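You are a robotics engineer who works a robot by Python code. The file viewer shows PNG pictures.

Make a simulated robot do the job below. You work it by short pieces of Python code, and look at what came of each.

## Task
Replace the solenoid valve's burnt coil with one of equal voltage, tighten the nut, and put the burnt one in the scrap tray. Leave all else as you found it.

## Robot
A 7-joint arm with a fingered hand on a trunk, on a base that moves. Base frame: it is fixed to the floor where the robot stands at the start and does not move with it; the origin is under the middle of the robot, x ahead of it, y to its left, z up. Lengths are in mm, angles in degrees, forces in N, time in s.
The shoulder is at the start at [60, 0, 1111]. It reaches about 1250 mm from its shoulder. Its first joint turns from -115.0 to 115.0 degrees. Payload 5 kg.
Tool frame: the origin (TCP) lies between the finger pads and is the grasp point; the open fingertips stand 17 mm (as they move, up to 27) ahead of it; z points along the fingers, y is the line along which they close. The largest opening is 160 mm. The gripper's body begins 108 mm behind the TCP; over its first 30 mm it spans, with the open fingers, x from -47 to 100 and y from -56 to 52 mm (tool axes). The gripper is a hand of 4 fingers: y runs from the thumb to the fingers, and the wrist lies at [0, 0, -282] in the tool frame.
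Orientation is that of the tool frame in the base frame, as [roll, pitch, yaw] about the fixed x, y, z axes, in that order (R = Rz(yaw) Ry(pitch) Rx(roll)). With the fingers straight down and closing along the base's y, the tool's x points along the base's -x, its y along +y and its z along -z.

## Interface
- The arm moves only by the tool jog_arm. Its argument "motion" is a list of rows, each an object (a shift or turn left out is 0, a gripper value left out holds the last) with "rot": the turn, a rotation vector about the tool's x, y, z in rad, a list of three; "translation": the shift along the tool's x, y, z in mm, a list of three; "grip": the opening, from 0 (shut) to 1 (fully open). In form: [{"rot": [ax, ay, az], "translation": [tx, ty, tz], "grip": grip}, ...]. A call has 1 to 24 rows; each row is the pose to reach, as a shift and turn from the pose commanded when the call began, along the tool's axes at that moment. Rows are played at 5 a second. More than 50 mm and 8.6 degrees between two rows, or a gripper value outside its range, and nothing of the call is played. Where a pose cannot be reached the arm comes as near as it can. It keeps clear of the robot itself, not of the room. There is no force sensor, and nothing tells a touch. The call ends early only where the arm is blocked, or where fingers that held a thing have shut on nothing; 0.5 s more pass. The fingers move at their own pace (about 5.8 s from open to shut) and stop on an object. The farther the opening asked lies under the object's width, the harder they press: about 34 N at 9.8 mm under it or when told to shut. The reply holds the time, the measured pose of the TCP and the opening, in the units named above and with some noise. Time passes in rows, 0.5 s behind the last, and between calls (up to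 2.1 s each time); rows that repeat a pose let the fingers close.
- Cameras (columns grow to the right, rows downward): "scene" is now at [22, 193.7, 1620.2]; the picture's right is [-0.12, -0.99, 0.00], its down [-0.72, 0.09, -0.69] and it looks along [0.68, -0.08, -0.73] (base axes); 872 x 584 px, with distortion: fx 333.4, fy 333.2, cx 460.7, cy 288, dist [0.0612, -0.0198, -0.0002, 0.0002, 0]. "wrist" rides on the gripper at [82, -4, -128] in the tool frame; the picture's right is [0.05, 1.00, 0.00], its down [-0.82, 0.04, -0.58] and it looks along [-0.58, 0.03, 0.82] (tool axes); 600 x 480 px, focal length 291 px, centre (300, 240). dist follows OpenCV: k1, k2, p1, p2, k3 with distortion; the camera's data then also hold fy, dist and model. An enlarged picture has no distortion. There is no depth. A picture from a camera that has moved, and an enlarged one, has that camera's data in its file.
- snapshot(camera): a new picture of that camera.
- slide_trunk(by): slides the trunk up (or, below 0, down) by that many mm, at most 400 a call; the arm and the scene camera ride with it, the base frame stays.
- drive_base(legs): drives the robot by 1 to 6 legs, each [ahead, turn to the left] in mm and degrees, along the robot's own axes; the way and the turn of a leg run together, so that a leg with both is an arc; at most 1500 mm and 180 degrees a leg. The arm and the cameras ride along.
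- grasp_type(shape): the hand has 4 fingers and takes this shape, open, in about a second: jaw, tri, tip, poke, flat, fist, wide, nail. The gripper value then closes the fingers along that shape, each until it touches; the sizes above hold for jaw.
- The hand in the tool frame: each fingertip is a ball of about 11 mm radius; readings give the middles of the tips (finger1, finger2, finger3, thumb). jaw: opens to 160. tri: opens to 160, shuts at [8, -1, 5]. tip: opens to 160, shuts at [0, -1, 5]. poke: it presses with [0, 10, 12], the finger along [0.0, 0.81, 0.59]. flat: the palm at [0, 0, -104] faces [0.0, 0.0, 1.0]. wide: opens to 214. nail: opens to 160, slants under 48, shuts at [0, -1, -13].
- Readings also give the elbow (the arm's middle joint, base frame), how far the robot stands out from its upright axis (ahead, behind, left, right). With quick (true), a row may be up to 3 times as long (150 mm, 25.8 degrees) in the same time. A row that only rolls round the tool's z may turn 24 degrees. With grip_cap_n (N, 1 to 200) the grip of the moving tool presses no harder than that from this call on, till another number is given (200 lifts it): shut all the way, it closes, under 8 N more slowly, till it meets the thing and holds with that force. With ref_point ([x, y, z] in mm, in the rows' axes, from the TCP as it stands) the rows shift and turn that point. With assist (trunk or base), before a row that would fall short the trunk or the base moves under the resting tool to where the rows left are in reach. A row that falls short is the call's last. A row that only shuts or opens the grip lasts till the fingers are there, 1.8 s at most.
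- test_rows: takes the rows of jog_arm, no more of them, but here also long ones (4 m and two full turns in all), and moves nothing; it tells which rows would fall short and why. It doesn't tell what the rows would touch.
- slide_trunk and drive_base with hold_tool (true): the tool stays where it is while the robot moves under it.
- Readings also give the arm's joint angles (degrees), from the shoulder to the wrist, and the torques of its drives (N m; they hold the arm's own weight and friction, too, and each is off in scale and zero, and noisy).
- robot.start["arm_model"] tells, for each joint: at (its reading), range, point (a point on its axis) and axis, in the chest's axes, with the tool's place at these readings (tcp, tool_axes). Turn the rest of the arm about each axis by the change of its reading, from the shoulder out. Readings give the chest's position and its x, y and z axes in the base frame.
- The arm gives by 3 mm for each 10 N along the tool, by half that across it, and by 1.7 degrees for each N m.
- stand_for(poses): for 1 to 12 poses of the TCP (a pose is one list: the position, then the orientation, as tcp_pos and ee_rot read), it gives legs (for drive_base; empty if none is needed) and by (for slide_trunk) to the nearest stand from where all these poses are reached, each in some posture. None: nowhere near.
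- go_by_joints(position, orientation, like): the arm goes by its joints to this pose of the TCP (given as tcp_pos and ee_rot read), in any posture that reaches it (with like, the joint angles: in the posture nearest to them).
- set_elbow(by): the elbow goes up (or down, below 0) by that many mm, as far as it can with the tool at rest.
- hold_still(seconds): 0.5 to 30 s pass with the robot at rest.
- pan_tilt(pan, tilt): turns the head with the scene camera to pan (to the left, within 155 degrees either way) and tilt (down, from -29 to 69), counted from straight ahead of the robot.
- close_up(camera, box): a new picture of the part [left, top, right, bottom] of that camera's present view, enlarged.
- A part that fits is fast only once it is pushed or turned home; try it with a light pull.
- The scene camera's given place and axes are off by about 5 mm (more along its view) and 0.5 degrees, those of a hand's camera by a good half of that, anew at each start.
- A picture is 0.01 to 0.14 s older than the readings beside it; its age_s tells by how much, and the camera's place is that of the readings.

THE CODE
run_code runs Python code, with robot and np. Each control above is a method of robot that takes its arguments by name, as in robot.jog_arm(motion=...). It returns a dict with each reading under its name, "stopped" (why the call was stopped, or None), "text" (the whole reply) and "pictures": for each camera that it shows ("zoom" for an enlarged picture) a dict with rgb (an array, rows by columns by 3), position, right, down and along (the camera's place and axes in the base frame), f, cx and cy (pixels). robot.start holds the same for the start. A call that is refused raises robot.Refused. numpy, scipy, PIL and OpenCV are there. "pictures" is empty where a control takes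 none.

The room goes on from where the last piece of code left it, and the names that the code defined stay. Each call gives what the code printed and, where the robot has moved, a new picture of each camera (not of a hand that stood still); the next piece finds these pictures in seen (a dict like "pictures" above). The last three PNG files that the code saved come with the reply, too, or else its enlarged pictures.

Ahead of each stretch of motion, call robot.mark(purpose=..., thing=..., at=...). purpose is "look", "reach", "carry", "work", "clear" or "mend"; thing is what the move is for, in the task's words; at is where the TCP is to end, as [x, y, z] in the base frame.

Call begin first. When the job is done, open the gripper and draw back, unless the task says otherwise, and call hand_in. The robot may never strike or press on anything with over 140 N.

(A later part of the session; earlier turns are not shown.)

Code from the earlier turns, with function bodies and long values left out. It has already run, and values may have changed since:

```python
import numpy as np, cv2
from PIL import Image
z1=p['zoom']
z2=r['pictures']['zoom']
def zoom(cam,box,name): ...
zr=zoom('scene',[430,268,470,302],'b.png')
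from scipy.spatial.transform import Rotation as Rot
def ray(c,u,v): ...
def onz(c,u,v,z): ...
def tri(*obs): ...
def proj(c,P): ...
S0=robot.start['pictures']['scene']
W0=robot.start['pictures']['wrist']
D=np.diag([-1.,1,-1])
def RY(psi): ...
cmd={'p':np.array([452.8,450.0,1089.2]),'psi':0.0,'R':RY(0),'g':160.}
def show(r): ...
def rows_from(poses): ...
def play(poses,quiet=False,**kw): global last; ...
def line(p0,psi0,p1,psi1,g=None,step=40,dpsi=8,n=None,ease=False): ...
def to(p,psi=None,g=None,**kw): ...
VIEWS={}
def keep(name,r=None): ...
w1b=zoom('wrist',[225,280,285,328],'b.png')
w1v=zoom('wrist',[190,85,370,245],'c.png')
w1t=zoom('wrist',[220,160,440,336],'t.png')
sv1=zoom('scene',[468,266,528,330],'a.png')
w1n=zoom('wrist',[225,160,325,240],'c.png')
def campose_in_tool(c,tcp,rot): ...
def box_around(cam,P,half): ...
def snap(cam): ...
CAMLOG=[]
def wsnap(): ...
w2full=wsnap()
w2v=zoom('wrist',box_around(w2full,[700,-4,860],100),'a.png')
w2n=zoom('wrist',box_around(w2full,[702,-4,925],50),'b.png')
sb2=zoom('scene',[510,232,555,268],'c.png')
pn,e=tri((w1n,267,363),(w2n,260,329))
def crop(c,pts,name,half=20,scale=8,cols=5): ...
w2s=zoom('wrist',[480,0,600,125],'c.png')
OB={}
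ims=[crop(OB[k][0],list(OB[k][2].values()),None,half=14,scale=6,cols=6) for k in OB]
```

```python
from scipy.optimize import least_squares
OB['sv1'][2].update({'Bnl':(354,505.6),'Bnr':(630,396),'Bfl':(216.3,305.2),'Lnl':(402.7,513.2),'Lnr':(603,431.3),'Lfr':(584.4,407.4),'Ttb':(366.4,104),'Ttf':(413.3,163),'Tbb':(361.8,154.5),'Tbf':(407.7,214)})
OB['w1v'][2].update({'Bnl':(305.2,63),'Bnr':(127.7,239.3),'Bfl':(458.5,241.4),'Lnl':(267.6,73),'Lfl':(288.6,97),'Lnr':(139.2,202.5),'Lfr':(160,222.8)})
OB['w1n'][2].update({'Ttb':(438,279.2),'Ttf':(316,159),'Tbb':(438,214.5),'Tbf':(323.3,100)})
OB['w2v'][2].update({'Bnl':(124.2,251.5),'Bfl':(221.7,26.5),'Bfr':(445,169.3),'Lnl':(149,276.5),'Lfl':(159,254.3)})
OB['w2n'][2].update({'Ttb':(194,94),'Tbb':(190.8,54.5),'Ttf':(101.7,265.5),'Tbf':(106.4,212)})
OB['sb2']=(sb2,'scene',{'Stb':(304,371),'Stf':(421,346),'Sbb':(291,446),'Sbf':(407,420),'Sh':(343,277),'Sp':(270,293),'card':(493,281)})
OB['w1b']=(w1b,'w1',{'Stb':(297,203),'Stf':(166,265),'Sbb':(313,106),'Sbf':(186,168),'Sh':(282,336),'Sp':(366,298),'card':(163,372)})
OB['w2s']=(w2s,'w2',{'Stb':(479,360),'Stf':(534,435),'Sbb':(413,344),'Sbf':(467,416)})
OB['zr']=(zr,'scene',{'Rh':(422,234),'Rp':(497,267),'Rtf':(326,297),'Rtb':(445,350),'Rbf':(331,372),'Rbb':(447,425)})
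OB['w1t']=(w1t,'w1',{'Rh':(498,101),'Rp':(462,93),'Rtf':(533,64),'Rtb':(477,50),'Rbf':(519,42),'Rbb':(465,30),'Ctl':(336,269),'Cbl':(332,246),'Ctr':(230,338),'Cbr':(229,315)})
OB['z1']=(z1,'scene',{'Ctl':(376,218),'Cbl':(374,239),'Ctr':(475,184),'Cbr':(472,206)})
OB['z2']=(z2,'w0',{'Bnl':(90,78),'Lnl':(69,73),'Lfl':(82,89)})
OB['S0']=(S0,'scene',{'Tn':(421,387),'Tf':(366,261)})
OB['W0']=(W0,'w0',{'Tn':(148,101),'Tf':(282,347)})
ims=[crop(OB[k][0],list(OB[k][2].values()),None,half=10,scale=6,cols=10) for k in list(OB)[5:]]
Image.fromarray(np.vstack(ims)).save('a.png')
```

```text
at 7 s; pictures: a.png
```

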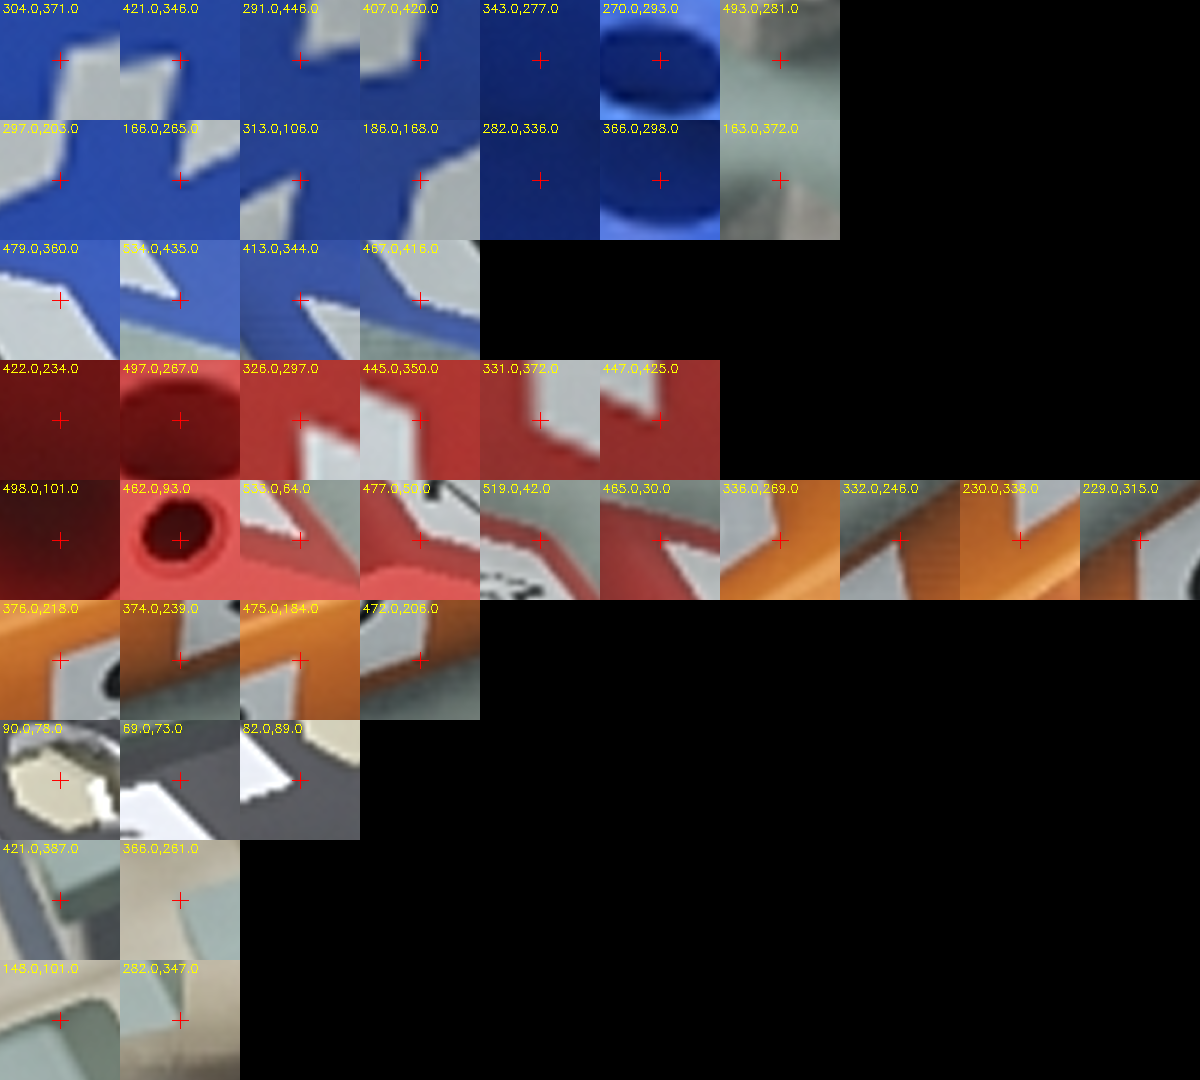

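```python
OB['sb2'][2].update({'Stb':(304.5,369.5),'Stf':(421.3,345),'Sbb':(291,445.7),'Sbf':(405.7,421),'card':(493,280)})
OB['w1b'][2].update({'Sbf':(185.7,167)})
OB['w2s'][2].update({'Stb':(480,357.7),'Stf':(534,434.5),'Sbb':(413.3,343.5),'Sbf':(465.5,416)})
OB['zr'][2].update({'Rtf':(326,297.3),'Rtb':(444,348.3),'Rbf':(330,373.5),'Rbb':(447,425)})
OB['w1t'][2].update({'Rp':(461.4,92.3),'Rtf':(533.3,63.5),'Rtb':(476.7,49),'Rbf':(518.5,43.5),'Ctl':(336,267.7),'Cbl':(331,246),'Ctr':(229.5,337.3),'Cbr':(228.3,315)})
OB['z1'][2].update({'Ctl':(374.7,217.5),'Cbl':(374,239),'Ctr':(474.7,184),'Cbr':(472.5,205)})
OB['z2'][2].update({'Bnl':(89.5,79.3),'Lnl':(65.3,73.3),'Lfl':(81,89)})
OB['S0'][2].update({'Tn':(421,386.5),'Tf':(365.5,260)})
OB['W0'][2].update({'Tn':(148,101.5),'Tf':(282,347)})
def corrected(c,e):
    C=np.stack([c['right'],c['down'],c['along']],1); U,_,Vt=np.linalg.svd(C); C=U@Vt
    C2=C@Rot.from_rotvec(np.radians(e[3:6])).as_matrix()
    d=dict(c); d['position']=np.array(c['position'])+C@e[:3]; d['right'],d['down'],d['along']=C2.T
    d['cx']=c['cx']-0.5; d['cy']=c['cy']-0.5
    if len(e)>6:
        d['f']=c['f']*(1+e[6]/100)
        if 'fy' in c: d['fy']=c['fy']*(1+e[6]/100)
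    return d
def BA(sp=0.8,sr=0.1,sf=0.01,verbose=True):
    names=sorted({n for v in OB.values() for n in v[2]}); 
    names=[n for n in names if len({v[1] for v in OB.values() if n in v[2]})>1]
    poses=sorted({v[1] for v in OB.values()})
    P0=np.array([tri(*[(v[0],*v[2][n]) for v in OB.values() if n in v[2]])[0] for n in names])
    def unpack(x): return x[:7],x[7:14],dict(zip(poses,x[14:14+6*len(poses)].reshape(-1,6))),dict(zip(names,x[14+6*len(poses):].reshape(-1,3)))
    def res(x,rep=False):
        ew,es,ep,P=unpack(x); out=[ew/np.array([3,3,4,.3,.3,.3,sf]),es/np.array([5,5,8,.5,.5,.5,sf])]
        for k in poses: out.append(ep[k]/np.array([sp]*3+[sr]*3))
        for k,(c,pose,pts) in OB.items():
            e=(es if pose.startswith('scene') else ew).copy(); e[:6]+=ep[pose]
            cc=corrected(c,e); ns=[n for n in pts if n in P]
            if not ns: continue
            d=proj(cc,np.array([P[n] for n in ns]))-np.array([pts[n] for n in ns])
            out.append(d.ravel()/(0.7 if c['f']<2500 else 1.2))
            if rep: print(k,np.round(np.linalg.norm(d,axis=1),1))
        for grp in (['Bnl','Bnr','Bfl','Bfr'],['Lnl','Lfl','Lnr','Lfr'],['Sh','Sp','Rh','Rp'],['Stb','Stf','Rtb','Rtf'],['Ttb','Ttf']):
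            z=np.array([P[n][2] for n in grp if n in P]); out.append((z-z.mean())/0.2)
        return np.concatenate(out)
    s=least_squares(res,np.concatenate([np.zeros(14+6*len(poses)),P0.ravel()]))
    sd=np.sqrt(np.diag(np.linalg.inv(s.jac.T@s.jac)))
    ew,es,ep,P=unpack(s.x)
    if verbose:
        res(s.x,True); print('cost',s.cost,'ew',ew,'sd',sd[:7],'\nes',es); 
        for k in ep: print(k,ep[k])
        SD=unpack(sd)[3]
        for n in P: print(n,P[n].round(1),SD[n].round(1))
    return ew,es,ep,P
np.set_printoptions(precision=2,suppress=True)
ew,es,ep,PT=BA()
```

```text
sv1 [0.6 0.4 1.1 0.5 0.7 0.8 0.6 0.1 0.9 0.6 0.5 0.6]
w1v [0.1 0.1 0.5 0.7 0.7 0.2 0. ]
w1n [0.1 0.  0.3 0.3 0.9]
w2v [0.2 0.2 0.5 0.2]
w2n [0.1 0.1 0.2 0.3 0.9]
sb2 [0.7 0.4 0.8 0.2 0.  0.9 1.3]
w1b [0.7 0.2 0.5 0.1 0.  0.6 1. ]
w2s [0.1 0.2 0.3 0.1]
zr [0.7 0.7 0.2 1.1 0.1 0.2]
w1t [0.5 0.5 0.2 0.9 0.1 0.2 0.1 0.1 0.  0.2]
z1 [0.1 0.1 0.  0.2]
z2 [0.3 0.6 0.2]
S0 [0.3 0.1]
W0 [0.1 0. ]
cost 13.07311213173345 ew [ 0.35 -1.53  1.33  0.05  0.13  0.22  0.  ] sd [0.77 1.91 2.78 0.11 0.12 0.14 0.01] 
es [-4.1  -2.39 -8.74  0.01 -0.02 -0.27 -0.  ]
scene [-0.11 -0.06 -0.09  0.   -0.   -0.01]
w0 [-0.17 -0.08 -0.09  0.02 -0.03  0.01]
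w1 [ 0.15 -0.29  0.47 -0.    0.03  0.03]
w2 [ 0.05  0.26 -0.32 -0.01  0.02 -0.02]
Bfl [725.5  69.6 814.8] [1.  0.9 3.8]
Bnl [631.3  36.2 814.8] [0.8 0.8 3.8]
Bnr [668.  -67.6 814.8] [1.  1.1 3.8]
Cbl [873.9  36.2 807.1] [3.5 1.3 5.4]
Cbr [903.4 -43.3 806.1] [4.4 1.9 5.9]
Ctl [873.4  36.6 829. ] [3.7 1.3 5.4]
Ctr [904.2 -43.3 826.3] [4.8 2.  6. ]
Lfl [641.2  23.8 810.7] [0.8 0.8 3.8]
Lfr [667.9 -51.8 810.7] [1.  1.  3.8]
Lnl [629.8  19.8 810.7] [0.8 0.8 3.8]
Lnr [656.4 -55.7 810.8] [1.  1.  3.8]
Rbb [766.3 141.5 807.7] [1.4 1.1 4.1]
Rbf [783.8 165.5 808.4] [1.5 1.2 4.1]
Rh [793.6 143.8 839.5] [1.4 1.1 4. ]
Rp [782.  128.4 839.4] [1.4 1.1 4. ]
Rtb [766.5 141.4 831.7] [1.3 1.1 4. ]
Rtf [784.5 165.4 831.7] [1.4 1.2 4. ]
Sbb [ 902.9 -138.2  807.8] [2.  1.7 4.1]
Sbf [ 908.4 -167.7  807.6] [2.1 1.9 4.1]
Sh [ 926.  -152.1  839.4] [2.2 1.8 4. ]
Sp [ 922.6 -133.4  839.4] [2.2 1.7 4. ]
Stb [ 903.  -138.1  831.7] [2.  1.7 4. ]
Stf [ 908.4 -167.7  831.7] [2.  1.8 4. ]
Tbb [706.9  26.1 905.9] [0.9 0.8 3.5]
Tbf [678.8  16.2 905.7] [0.8 0.8 3.5]
Tf [982.7 437.2 792.8] [11.8  2.4  9.2]
Tn [452.1 251.1 791. ] [1.5 1.9 5. ]
Ttb [706.9  26.1 930. ] [0.9 0.8 3.4]
Ttf [678.6  16.2 930.1] [0.8 0.8 3.4]
card [ 969.2 -208.   796.9] [2.9 2.3 4.4]
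nut [696.7   1.  957.2] [0.8 0.8 3.4]
at 7 s; pictures: none, as the robot has not moved
```

```python
robot.mark(purpose='reach',thing='nut',at=[697,1,956])
r=play(to([696.7,1,990],-250.5,g=50,dpsi=8.5))
w3full=wsnap()
w3v=zoom('wrist',box_around(w3full,[697,1,850],110),'a.png')
w3n=zoom('wrist',box_around(w3full,[697,1,945],65),'b.png')
s3=zoom('scene',[468,250,528,310],'c.png')
```

```text
t 10.7 stopped None tcp [697.2, 1.8, 989.0] rot [180.0, -0.2, -70.7] w 49.7
  cmd [696.7   1.  990. ] -250.5 q [-29.0, 31.1, -37.8, 104.5, 23.4, 52.3, 141.3] 
  tau [-0.05, -40.38, -7.24, -15.87, 0.1, -0.08, 0.05] 
  tips [[30.6, 122.7, -13.2], [-0.6, 35.2, 6.9], [-30.4, 123.1, -12.5], [0.3, -38.0, 4.3]] chest [-0.0, -0.2, 1111.5]
cam in cmd tool [  80.07   -2.94 -126.6 ] in meas tool [  81.1    -2.48 -127.32]
at 11 s; pictures: scene, wrist, a.png, b.png, c.png
```

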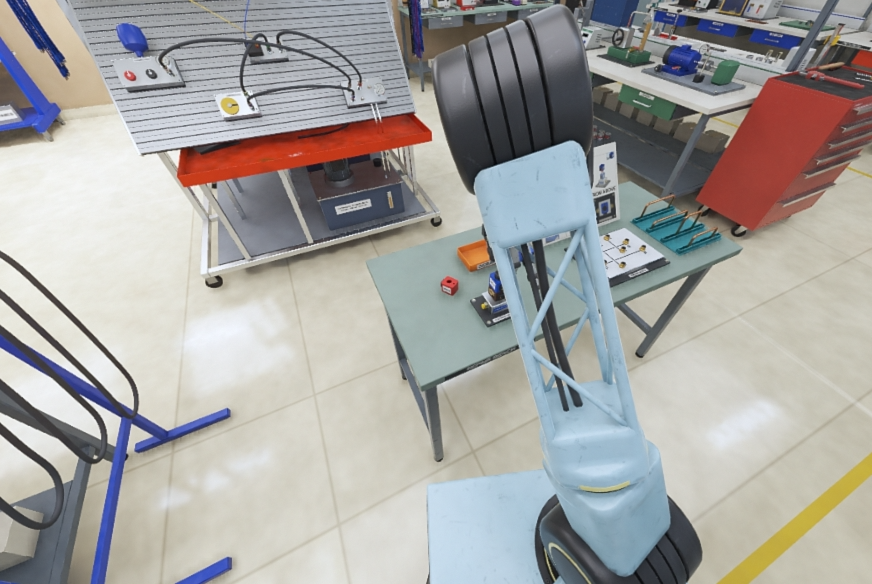

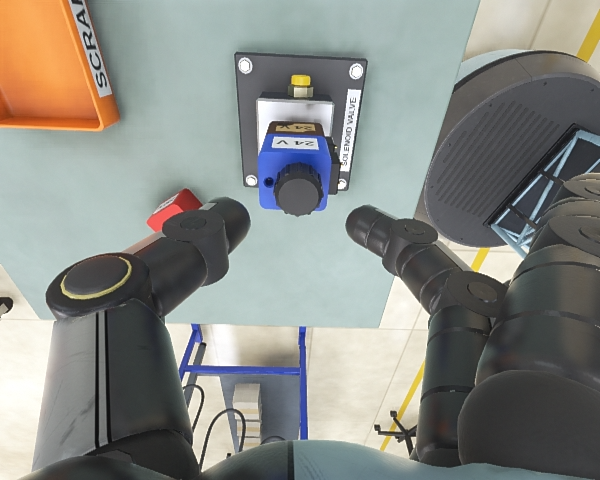

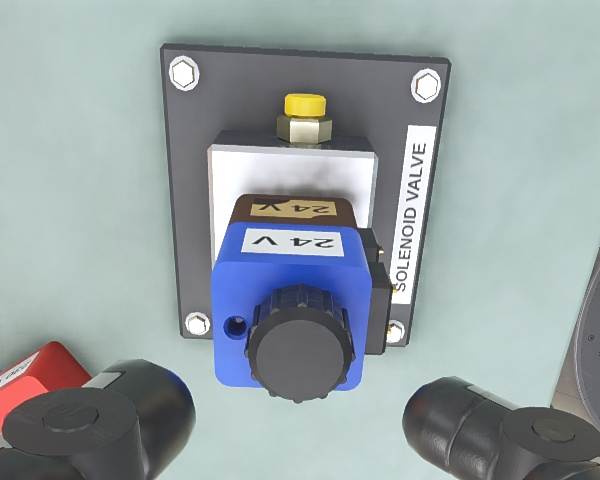

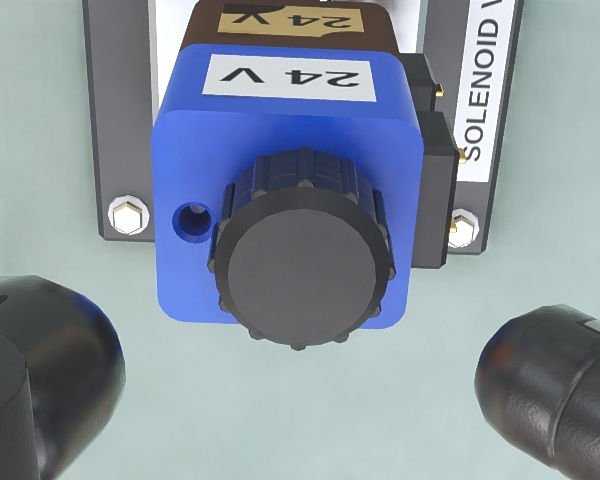

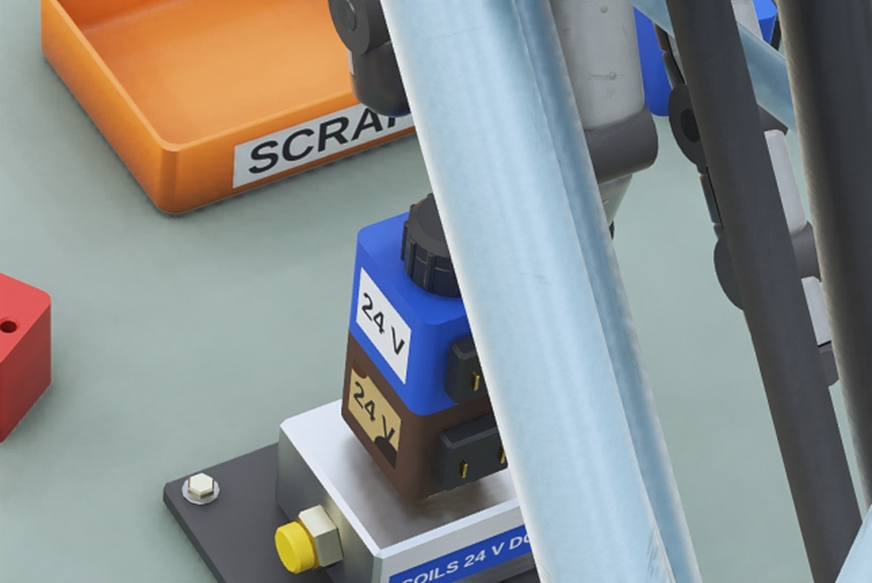

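```python
OB['w3v']=(w3v,'w3',{'Bfr':(182,73),'Bnr':(427,86),'Bfl':(196,326),'Bnl':(395,334),'Lfr':(408,125),'Lnr':(436,126),'Lnl':(410,303.5)})
OB['w3n']=(w3n,'w3',{'nut':(302,277),'Bfl':(125,219),'Lnl':(489,182),'Tp':(192,223)})
OB['w2n'][2]['Tp']=(319,170.5)
ims=[crop(OB[k][0],list(OB[k][2].values()),None,half=14,scale=6,cols=7) for k in ['w3v','w3n']]
Image.fromarray(np.vstack(ims)).save('a.png')
Image.fromarray(np.hstack([crop(w3n,[(192,223)],None,half=30,scale=6,cols=1),crop(w2n,[(319,170.5)],None,half=30,scale=6,cols=1)])).save('b.png')
Image.fromarray(np.hstack([crop(OB[k][0],[OB[k][2]['nut']],None,half=100,scale=2,cols=1) for k in ['w1n','w2n','w3n']])).save('c.png')
```

```text
at 11 s; pictures: a.png, b.png, c.png
```

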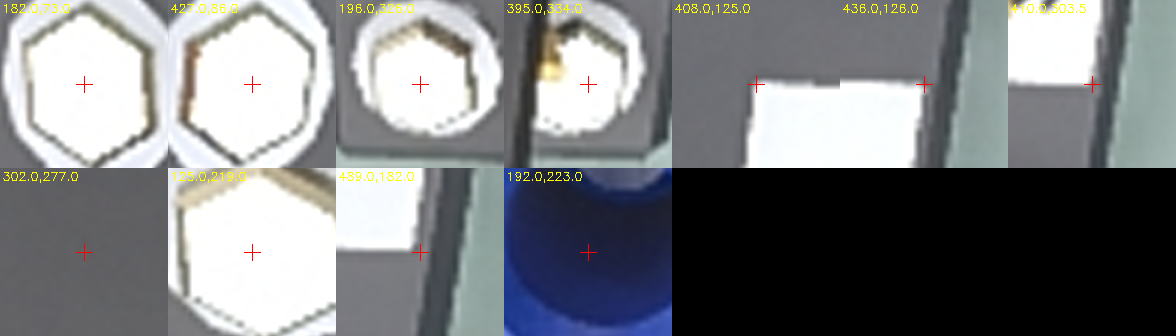

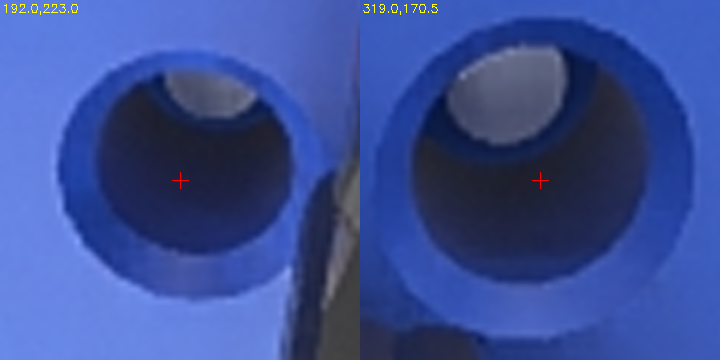

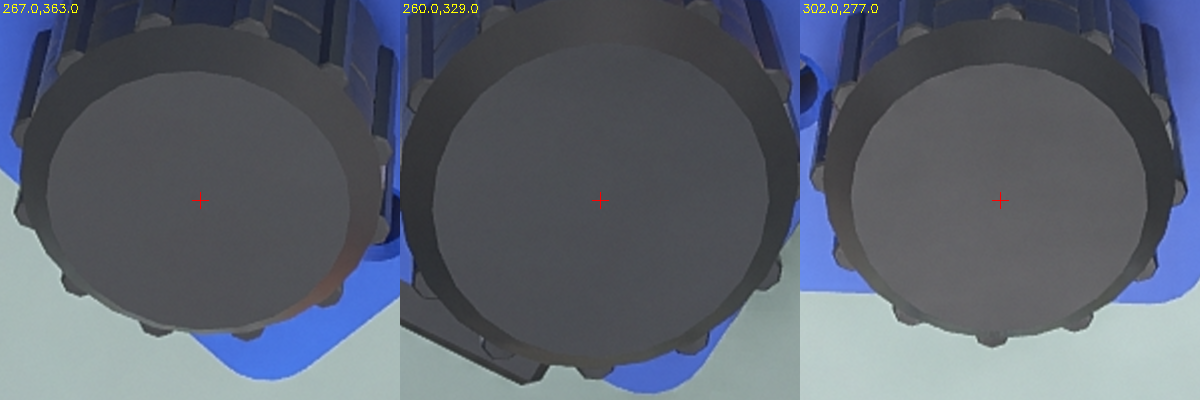

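```python
OB['w3v'][2].update({'Bfr':(182.5,73.5),'Bnr':(426.5,86.2),'Bfl':(196.5,325.8),'Lfr':(407.8,124.3),'Lnr':(435.8,125.8)}); OB['w3v'][2].pop('Bnl')
OB['w3n'][2].update({'nut':(301.3,277.6),'Bfl':(125.8,219.5),'Lnl':(488,181.7),'Tp':(193.6,222)})
OB['w2n'][2].update({'Tp':(318.2,170),'nut':(260,329.8)}); OB['w1n'][2]['nut']=(266.3,364.2)
ew,es,ep,PT=BA()
def Wc(c): return corrected(c,ew)
def Sc(c): return corrected(c,es)
# camera mount as given, in the tool frame, and base-frame offset of the arm
A=[];y=[]
LL=[(w1v['position'],VIEWS['w1']['cmd'])]+[(l[0],l[2]) for l in CAMLOG]
for pos,c in LL:
    A.append(np.hstack([c['R'][:2,:2],np.eye(2)])); y.append((pos-c['p'])[:2])
sol=np.linalg.lstsq(np.vstack(A),np.concatenate(y),rcond=None)[0]; print(sol,np.vstack(A)@sol-np.concatenate(y))
for l in CAMLOG: print(np.round(l[2]['R'].T@l[1],4).tolist())
def draw_pts(im,cam,P,col=(255,0,0),closed=False,s=1):
    uv=proj(cam,np.array(P))
    cv2.polylines(im,[np.round(((uv+0.5)*s-0.5)*16).astype(np.int32)],closed,col,1,cv2.LINE_AA,4)
def sphere_outline(cam,c,r):
    d=c-cam['position'];L=np.linalg.norm(d);d=d/L
    a=np.cross(d,[1,0,0.]);a/=np.linalg.norm(a);b=np.cross(d,a);t=np.linspace(0,2*np.pi,60)
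    return c-d*r*r/L+r*np.sqrt(1-r*r/L/L)*(np.outer(np.cos(t),a)+np.outer(np.sin(t),b))
im=w3v['rgb'].copy()
tcp=cmd['p']+np.array([sol[2],sol[3],-1.0])
for t in ([0,35.6,6.4],[0,-38,3.8]): draw_pts(im,Wc(w3v),sphere_outline(Wc(w3v),tcp+cmd['R']@t,11))
Image.fromarray(cv2.resize(im,None,fx=2,fy=2)).save('a.png')
```

```text
sv1 [0.7 0.4 1.  1.  0.6 0.9 0.5 0.1 0.8 0.5 0.6 0.7]
w1v [0.2 0.3 0.6 0.7 0.7 0.3 0.1]
w1n [0.3 0.1 0.4 0.4 0.8]
w2v [0.2 0.2 0.2 0.6 0.2]
w2n [0.1 0.2 0.3 0.3 0.9 0.2]
sb2 [0.7 0.3 0.8 0.2 0.  0.9 1.2]
w1b [0.7 0.2 0.5 0.1 0.  0.6 1. ]
w2s [0.1 0.2 0.3 0.1]
zr [0.7 0.7 0.3 1.2 0.1 0.2]
w1t [0.5 0.5 0.2 0.9 0.  0.1 0.1 0.1 0.  0.2]
z1 [0.1 0.1 0.  0.2]
z2 [0.3 0.7 0.3]
S0 [0.3 0.1]
W0 [0.2 0.1]
w3v [0.2 0.3 0.4 0.1 0.2 0.3]
w3n [0.2 0.5 0.3 0.2]
cost 15.232911048915426 ew [ 0.32 -1.26  1.48  0.03  0.08  0.26  0.  ] sd [0.56 1.88 2.73 0.11 0.1  0.13 0.01] 
es [-4.39 -2.33 -8.45  0.02  0.02 -0.23 -0.  ]
scene [-0.11 -0.06 -0.08  0.    0.   -0.01]
w0 [-0.17 -0.14 -0.08  0.02 -0.03  0.02]
w1 [-0.09 -0.57  0.41  0.    0.03  0.02]
w2 [ 0.47  0.3  -0.41 -0.01  0.03 -0.02]
w3 [-0.19  0.32  0.15 -0.01 -0.02  0.  ]
Bfl [725.6  69.  814.9] [0.6 0.6 3.6]
Bfr [762.1 -34.7 814.9] [0.8 0.7 3.6]
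Bnl [631.2  35.7 814.9] [0.6 0.6 3.6]
Bnr [667.8 -68.  814.9] [0.7 0.8 3.6]
Cbl [873.7  35.5 807.3] [3.2 1.  5.2]
Cbr [903.1 -44.  806.3] [4.2 1.7 5.8]
Ctl [873.1  35.9 829.3] [3.5 1.  5.3]
Ctr [903.9 -44.  826.5] [4.6 1.8 5.9]
Lfl [641.   23.3 810.9] [0.6 0.6 3.6]
Lfr [667.7 -52.3 810.9] [0.7 0.7 3.6]
Lnl [629.5  19.3 810.9] [0.6 0.6 3.6]
Lnr [656.2 -56.2 810.9] [0.7 0.7 3.6]
Rbb [766.3 140.8 807.9] [1.1 0.8 3.9]
Rbf [783.8 164.8 808.6] [1.2 0.9 4. ]
Rh [793.5 143.1 839.6] [1.1 0.8 3.8]
Rp [781.9 127.7 839.6] [1.  0.8 3.8]
Rtb [766.4 140.7 831.9] [0.9 0.8 3.8]
Rtf [784.4 164.7 831.9] [1.  0.9 3.8]
Sbb [ 902.6 -138.9  807.9] [1.5 1.3 4. ]
Sbf [ 908.  -168.4  807.8] [1.6 1.5 4. ]
Sh [ 925.7 -152.8  839.6] [1.7 1.4 3.8]
Sp [ 922.2 -134.1  839.6] [1.7 1.3 3.8]
Stb [ 902.6 -138.8  831.9] [1.5 1.3 3.8]
Stf [ 908.1 -168.4  831.8] [1.6 1.4 3.8]
Tbb [706.8  25.6 905.9] [0.6 0.5 3.4]
Tbf [678.6  15.7 905.7] [0.5 0.5 3.4]
Tf [983.  436.2 793. ] [11.7  2.1  9.1]
Tn [452.3 250.8 790.9] [1.5 1.8 4.9]
Tp [714.5   6.7 937.7] [0.6 0.6 3.3]
Ttb [706.9  25.6 930. ] [0.5 0.5 3.3]
Ttf [678.5  15.7 930.2] [0.5 0.5 3.3]
card [ 968.7 -208.7  797.1] [2.5 1.9 4.3]
nut [696.6   0.4 957.5] [0.5 0.5 3.3]
[80.95 -4.57 -1.85  0.45] [-0.15 -0.08  0.16 -0.08 -0.02  0.16]
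[[0.0515, -0.8156, -0.5763], [0.9986, 0.045, 0.0256], [0.0051, -0.5768, 0.8169]]
[[0.047, -0.8164, -0.5756], [0.9989, 0.0385, 0.0269], [0.0002, -0.5762, 0.8173]]
at 11 s; pictures: a.png
```

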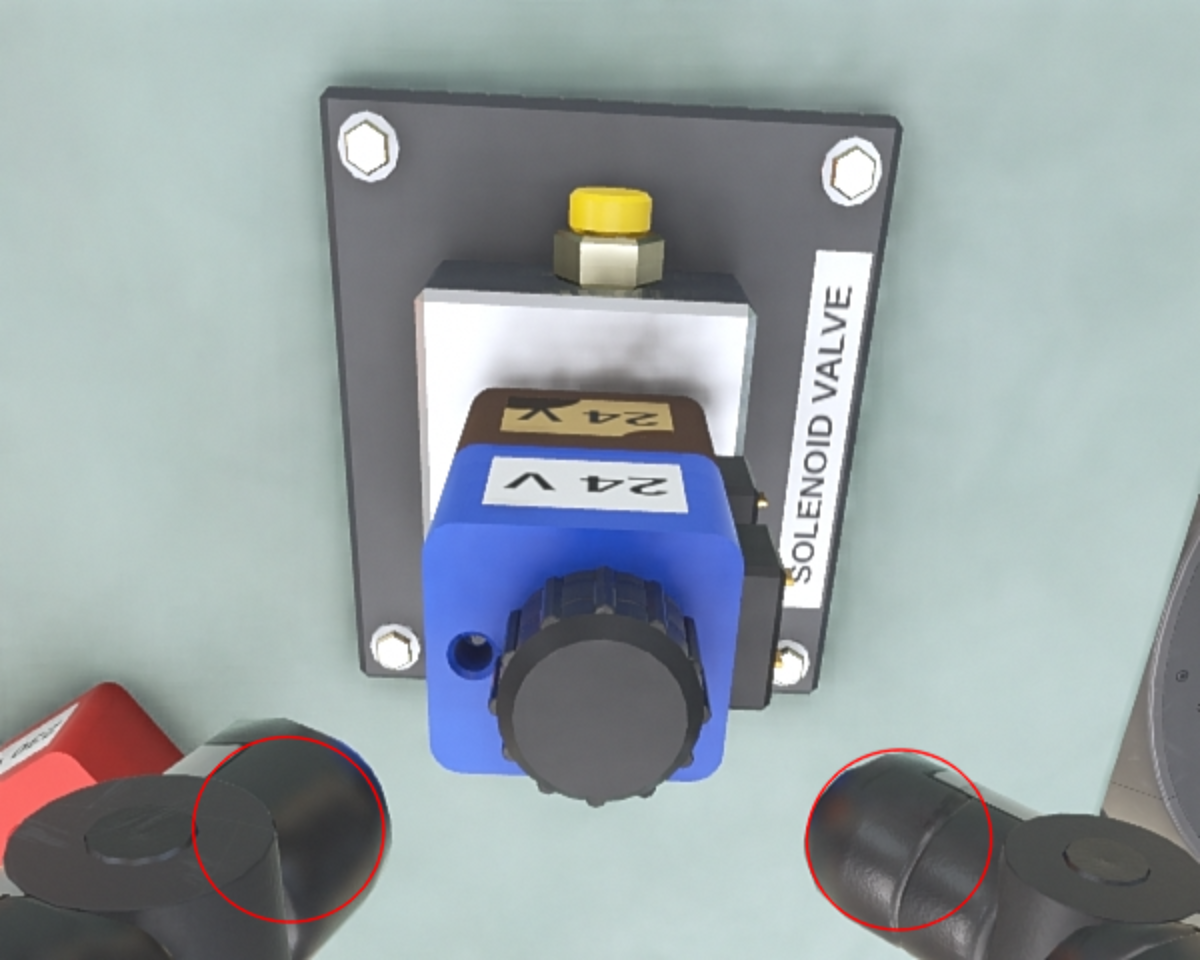

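```python
C0=np.array([80.95,-4.57,-127.5])
RC0=Rot.from_matrix([l[2]['R'].T@l[1] for l in CAMLOG]+[VIEWS['w1']['cmd']['R'].T@np.stack([w1v['right'],w1v['down'],w1v['along']],1),D.T@np.stack([W0['right'],W0['down'],W0['along']],1)]).mean().as_matrix()
def toolpose(c):
    C=np.stack([c['right'],c['down'],c['along']],1); U,_,Vt=np.linalg.svd(C); R=U@Vt@RC0.T
    return np.array(c['position'])-R@C0,R
def wsnap():
    c=snap('wrist'); p,R=toolpose(c)
    CAMLOG.append((np.array(c['position']),np.stack([c['right'],c['down'],c['along']],1),dict(cmd),np.array(last['tcp_pos']),np.array(last['ee_rot']),np.array(last['joint angles'])))
    print('true tcp',p,'minus cmd',p-cmd['p'],'rot err (base, deg)',np.degrees(Rot.from_matrix(R@cmd['R'].T).as_rotvec()))
    return c
STEM=np.array([696.6,0.4]); B=np.array([-1.85,0.45,-1.0])
pg=np.array([*STEM,956.5])-B
r=play(to(pg,g=44,n=4,ease=True))
w4full=wsnap()
w4n=zoom('wrist',box_around(w4full,[697,1,945],75),'a.png')
im=w4n['rgb'].copy(); t=np.linspace(0,2*np.pi,50)
def circ(c,r,R=np.eye(3)): return np.array(c)+r*(np.outer(np.cos(np.linspace(0,2*np.pi,60)),R[:,0])+np.outer(np.sin(np.linspace(0,2*np.pi,60)),R[:,1]))
draw_pts(im,Wc(w4n),circ(PT['nut'],12.2)); Image.fromarray(im).save('a.png')
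```

```text
t 11.9 stopped None tcp [698.1, 1.2, 955.8] rot [-179.9, 0.0, -70.5] w 43.8
  cmd [698.45  -0.05 957.5 ] -250.5 q [-27.6, 33.3, -36.2, 105.7, 25.4, 49.2, 139.4] 
  tau [-0.86, -41.12, -7.78, -14.63, 0.05, -0.09, 0.06] 
  tips [[30.3, 125.5, -14.6], [0.7, 32.2, 6.0], [-29.8, 124.8, -14.9], [-0.1, -33.8, 3.9]] chest [0.1, -0.3, 1111.5]
true tcp [695.78   1.75 955.2 ] minus cmd [-2.67  1.8  -2.3 ] rot err (base, deg) [-0.06 -0.05 -0.01]
at 12 s; pictures: scene, wrist, a.png
```

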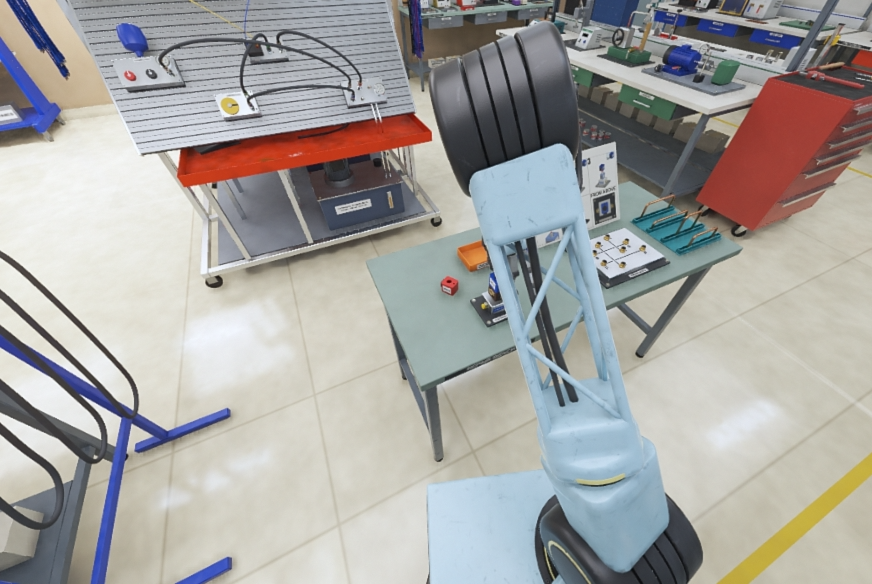

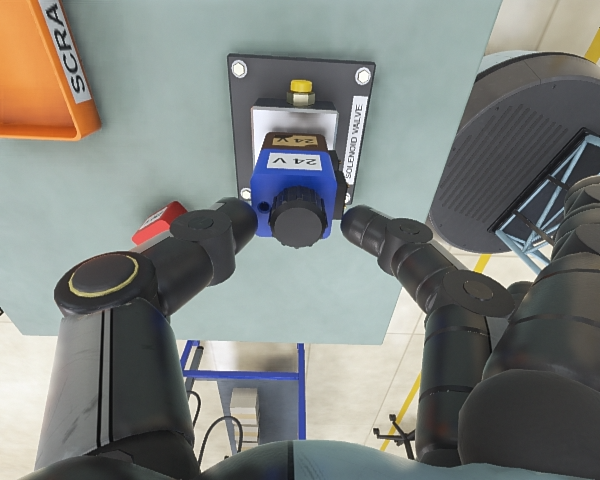

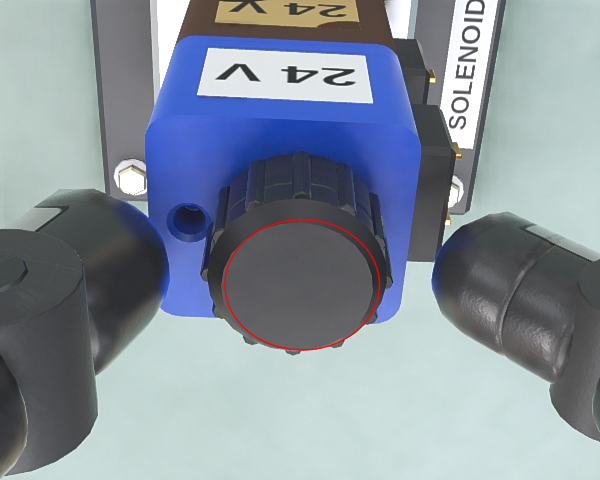

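```python
def hold(g=None,n=1): return [(cmd['p'].copy(),cmd['psi'],g)]*n if np.allclose(cmd['R'],RY(cmd['psi'])) else [(cmd['p'].copy(),cmd['psi'],g,cmd['R'])]*n
r=play(hold(0))
w5full=wsnap(); w5n=zoom('wrist',[206,135,394,285],'a.png')
assert 24<r['width']<34
robot.mark(purpose='work',thing='nut',at=[float(v) for v in cmd['p']+[0,0,0.7]])
try:
    r=play(to(cmd['p']+[0,0,0.7],cmd['psi']+120,n=8,ease=True))
except robot.Refused as e:
    print('refused',e); r=play(to(cmd['p'],cmd['psi']+120,n=8,ease=True))
w6full=wsnap(); w6n=zoom('wrist',[206,135,394,285],'b.png')
s6=zoom('scene',[474,255,524,305],'c.png')
```

```text
t 13.6 stopped None tcp [698.0, 2.2, 955.7] rot [-180.0, 0.0, -70.5] w 26.5
  cmd [698.45  -0.05 957.5 ] -250.5 q [-27.6, 33.4, -36.2, 105.7, 25.4, 49.2, 139.5] 
  tau [0.54, -41.11, -10.19, -15.44, -0.52, -0.12, 0.09] 
  tips [[29.8, 110.4, -4.9], [-0.1, 21.7, 4.8], [-30.5, 110.2, -4.0], [0.0, -24.8, 3.3]] chest [0.1, -0.2, 1111.4]
true tcp [695.99   1.97 954.28] minus cmd [-2.46  2.02 -3.22] rot err (base, deg) [0.02 0.1  0.12]
t 15.3 stopped stopped in row 6: the held thing left the tool; the commanded pose is now the measured one tcp [720.1, -1.8, 960.1] rot [-179.5, -2.6, -7.7] w 14.0
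  cmd [698.45  -0.05 958.2 ] -130.5 q [-15.8, 30.6, -21.0, 104.0, 15.4, 45.5, 84.9] 
  tau [1.08, -34.5, -6.32, -4.83, -1.16, 2.25, 0.02] 
  tips [[29.8, 93.5, 5.0], [0.2, -2.9, -4.4], [-29.9, 94.0, 5.1], [-0.7, -19.5, 2.7]] chest [-0.1, -0.1, 1111.6]
STOPPED time: 15.3
tcp_pos: [720.1, -1.8, 960.1]
ee_rot: [-179.5, -2.6, -7.7]
width: 14.0
shape: tip
fingertips: [[29.8, 93.5, 5.0], [0.2, -2.9, -4.4], [-29.9, 94.0, 5.1], [-0.7, -19.5, 2.7]]
joint angles: [-15.8, 30.6, -21.0, 104.0, 15.4, 45.5, 84.9]
joint torques: [1.08, -34.5, -6.32, -4.83, -1.16, 2.25, 0.02]
elbow: [341.9, 63.5, 1521.2]
joints allow a turn about the tool's z of: [120.0, -320.0]
trunk travel left (down, up): [-466.0, 524.0]
robot x, y, heading: [-6.0, -2.5, 0.1]
stands out: [821.0, 310.0, 350.0, 350.0]
chest position: [-0.1, -0.1, 1111.6]
chest axes: [[1.0, 0.0006, -0.0006], [-0.0006, 1.0, -0.0003], [0.0006, 0.0003, 1.0]]
head pan, tilt: [-6.9, 46.6]
stopped in row 6: the held thing left the tool; the commanded pose is now the measured one
true tcp [717.7   -4.3  962.07] minus cmd [19.25 -4.25  3.87] rot err (base, deg) [  1.48  -2.21 -57.23]
at 15 s; pictures: scene, wrist, a.png, b.png, c.png
```

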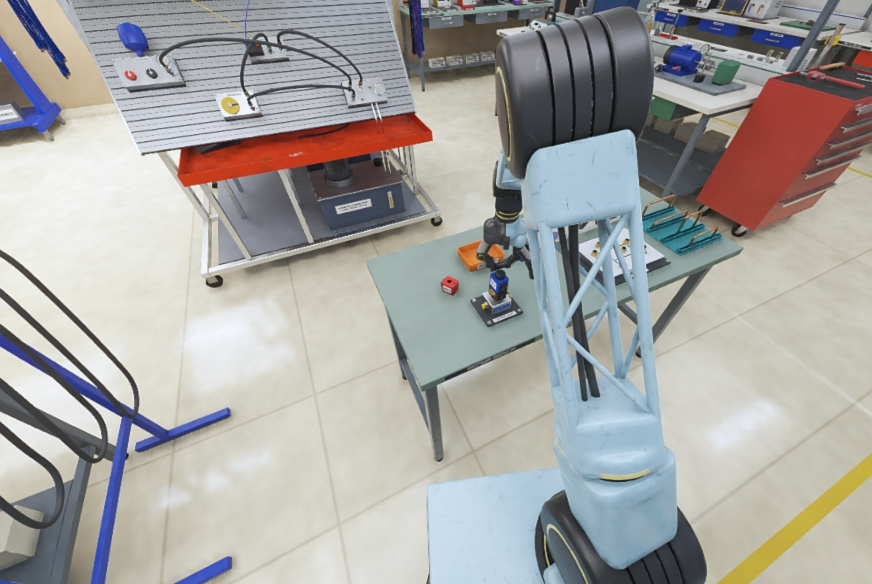

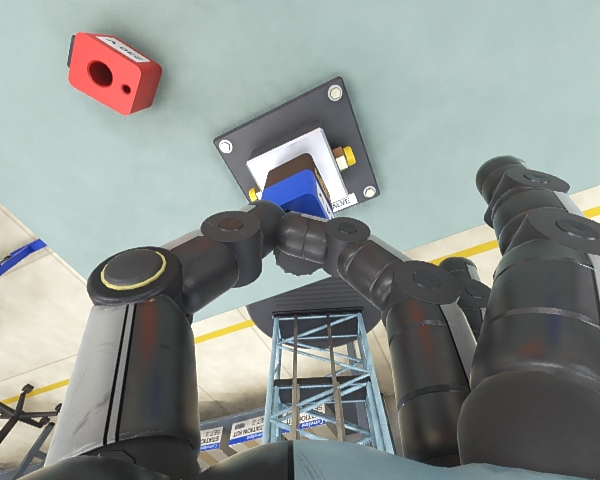

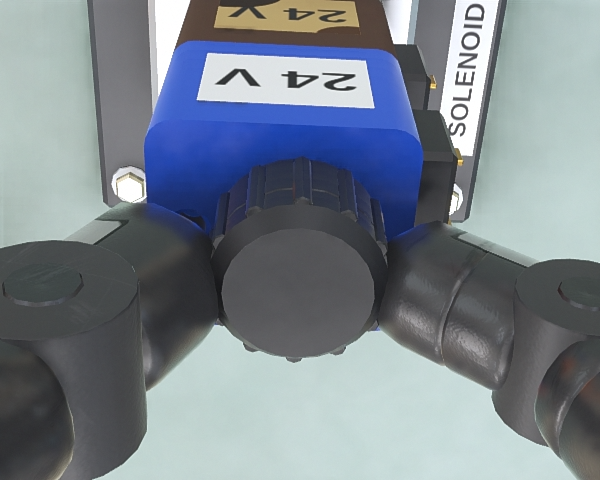

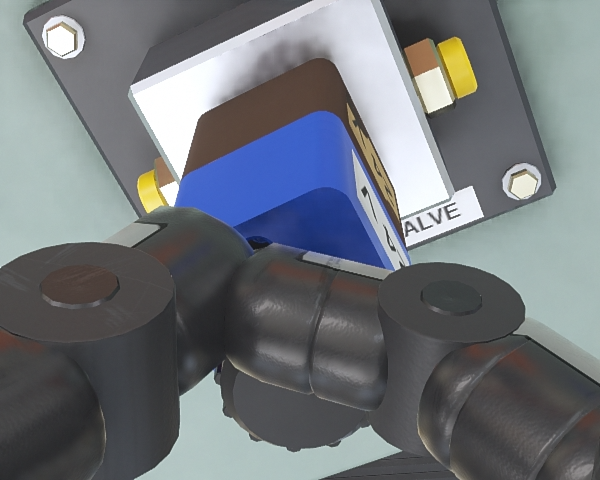

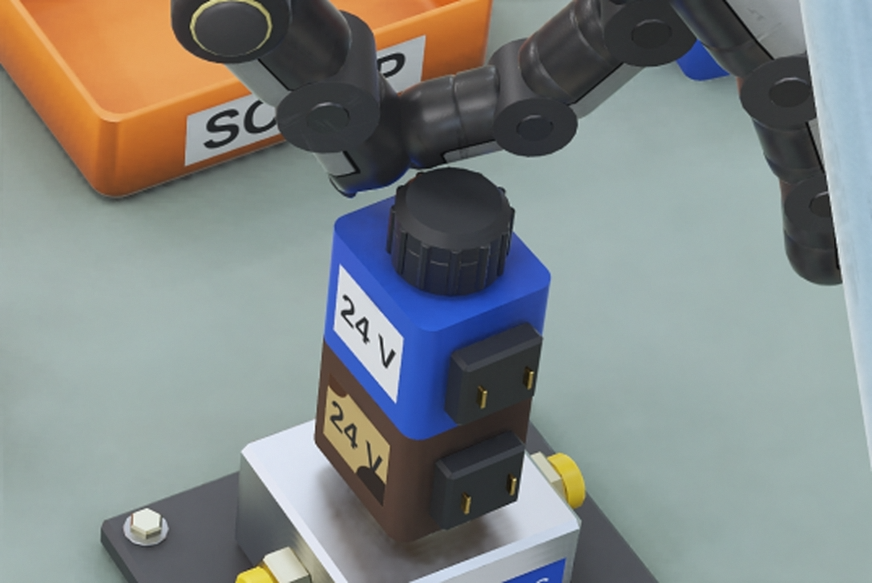

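```python
s7=zoom('scene',[468,266,528,330],'a.png')
a=sv1['rgb'][10:160,370:550];b=s7['rgb'][10:160,370:550]
Image.fromarray(cv2.resize(np.hstack([a,b]),None,fx=4,fy=4,interpolation=cv2.INTER_CUBIC)).save('b.png')
Image.fromarray((sv1['rgb']//2+s7['rgb']//2)).save('c.png')
w7full=wsnap()
print(sv1['position'],s7['position'],sv1['along'],s7['along'])
print(robot.test_rows(motion=[{"translation":[0,0,0]}])['text'])
```

```text
true tcp [717.7   -4.3  962.07] minus cmd [19.25 -4.25  3.87] rot err (base, deg) [  1.48  -2.21 -57.23]
[  22.1  193.1 1620.3] [  21.9  193.2 1620.4] [ 0.68 -0.08 -0.73] [ 0.68 -0.08 -0.73]
every row is in reach
fingertips at the last pose, as now bent (base frame): [[734.0, -100.0, 954.0], [717.0, 0.0, 963.0], [674.0, -92.0, 952.0], [719.0, 15.0, 956.0]]
at 15 s; pictures: scene, wrist, a.png, b.png, c.png
```

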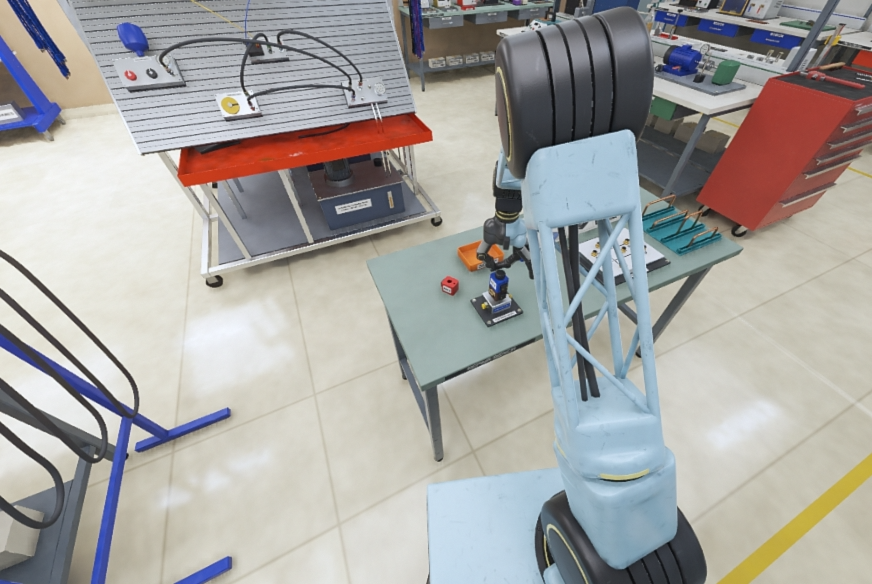

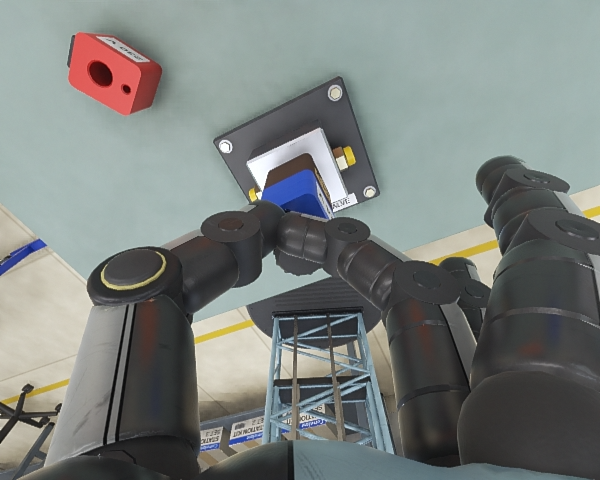

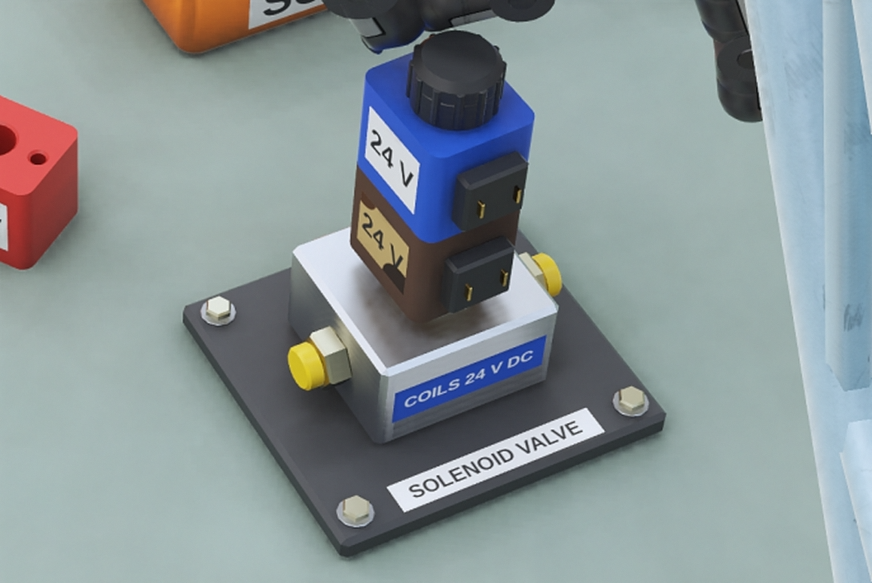

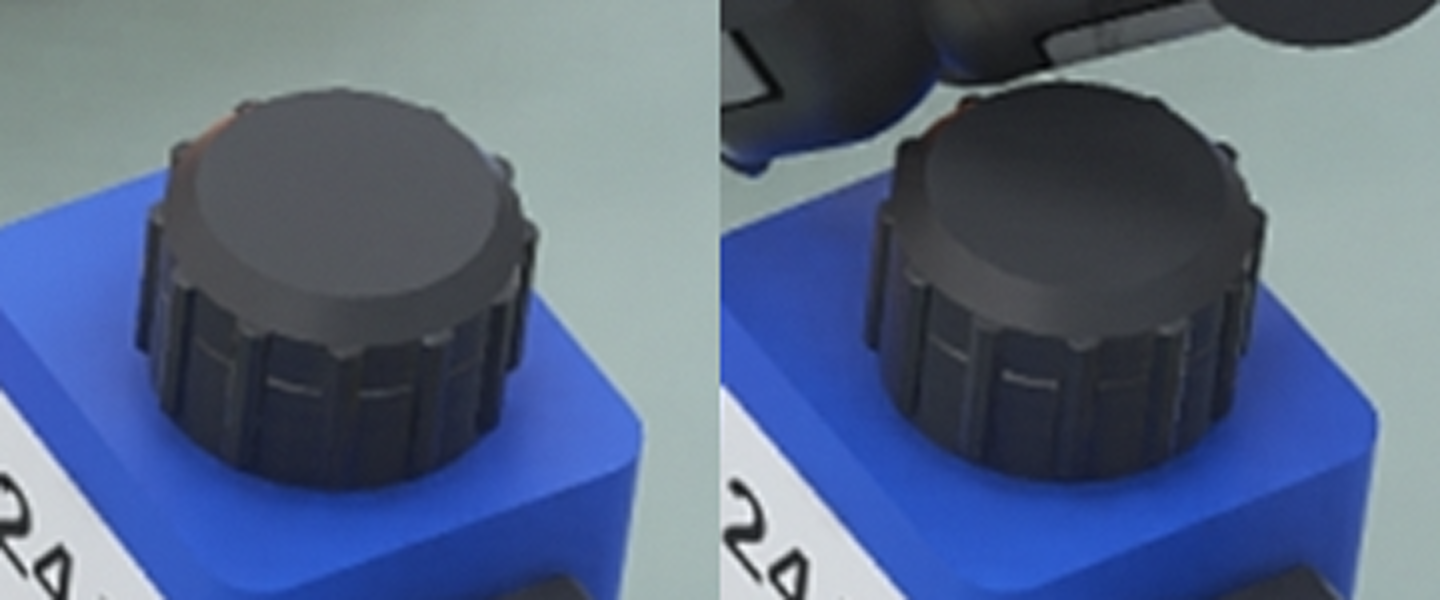

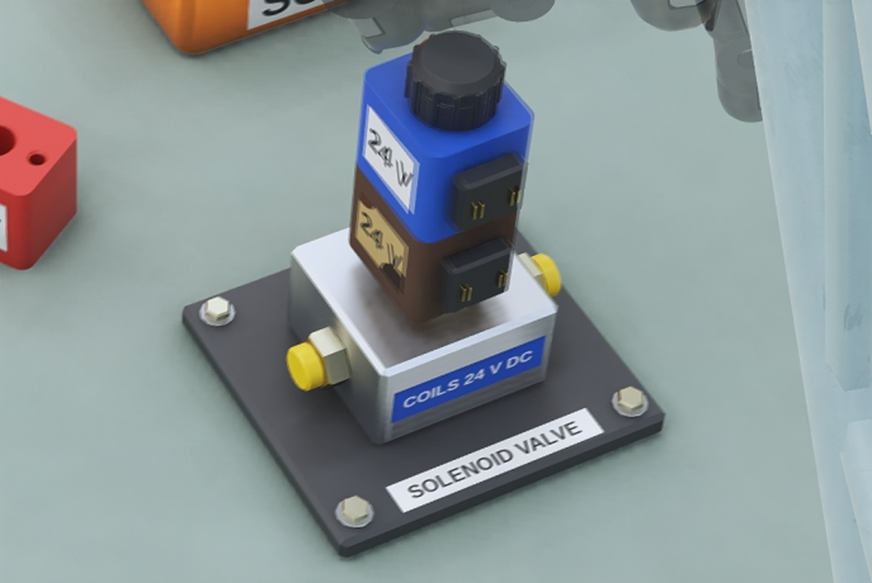

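```python
import re,ast
def tips_at(t,rot=(0,0,0)):
    r=robot.test_rows(motion=[{"translation":[float(v) for v in t],"rot":[float(v) for v in rot]}])
    m=re.search(r'\(base frame\): (\[\[.*?\]\])',r['text'])
    if not m: print(r['text']); return None
    return np.array(ast.literal_eval(m.group(1)))
print(tips_at([0,0,0]),tips_at([0,0,0]))
print(tips_at([1500,0,0]))
```

```text
[[ 734. -100.  954.]
 [ 717.    0.  963.]
 [ 674.  -92.  952.]
 [ 719.   15.  956.]] [[ 734. -100.  954.]
 [ 717.    0.  963.]
 [ 674.  -92.  952.]
 [ 719.   15.  956.]]
[[2220. -298. 1010.]
 [2202. -197. 1019.]
 [2160. -290. 1008.]
 [2205. -183. 1012.]]
at 15 s; pictures: scene, wrist
```

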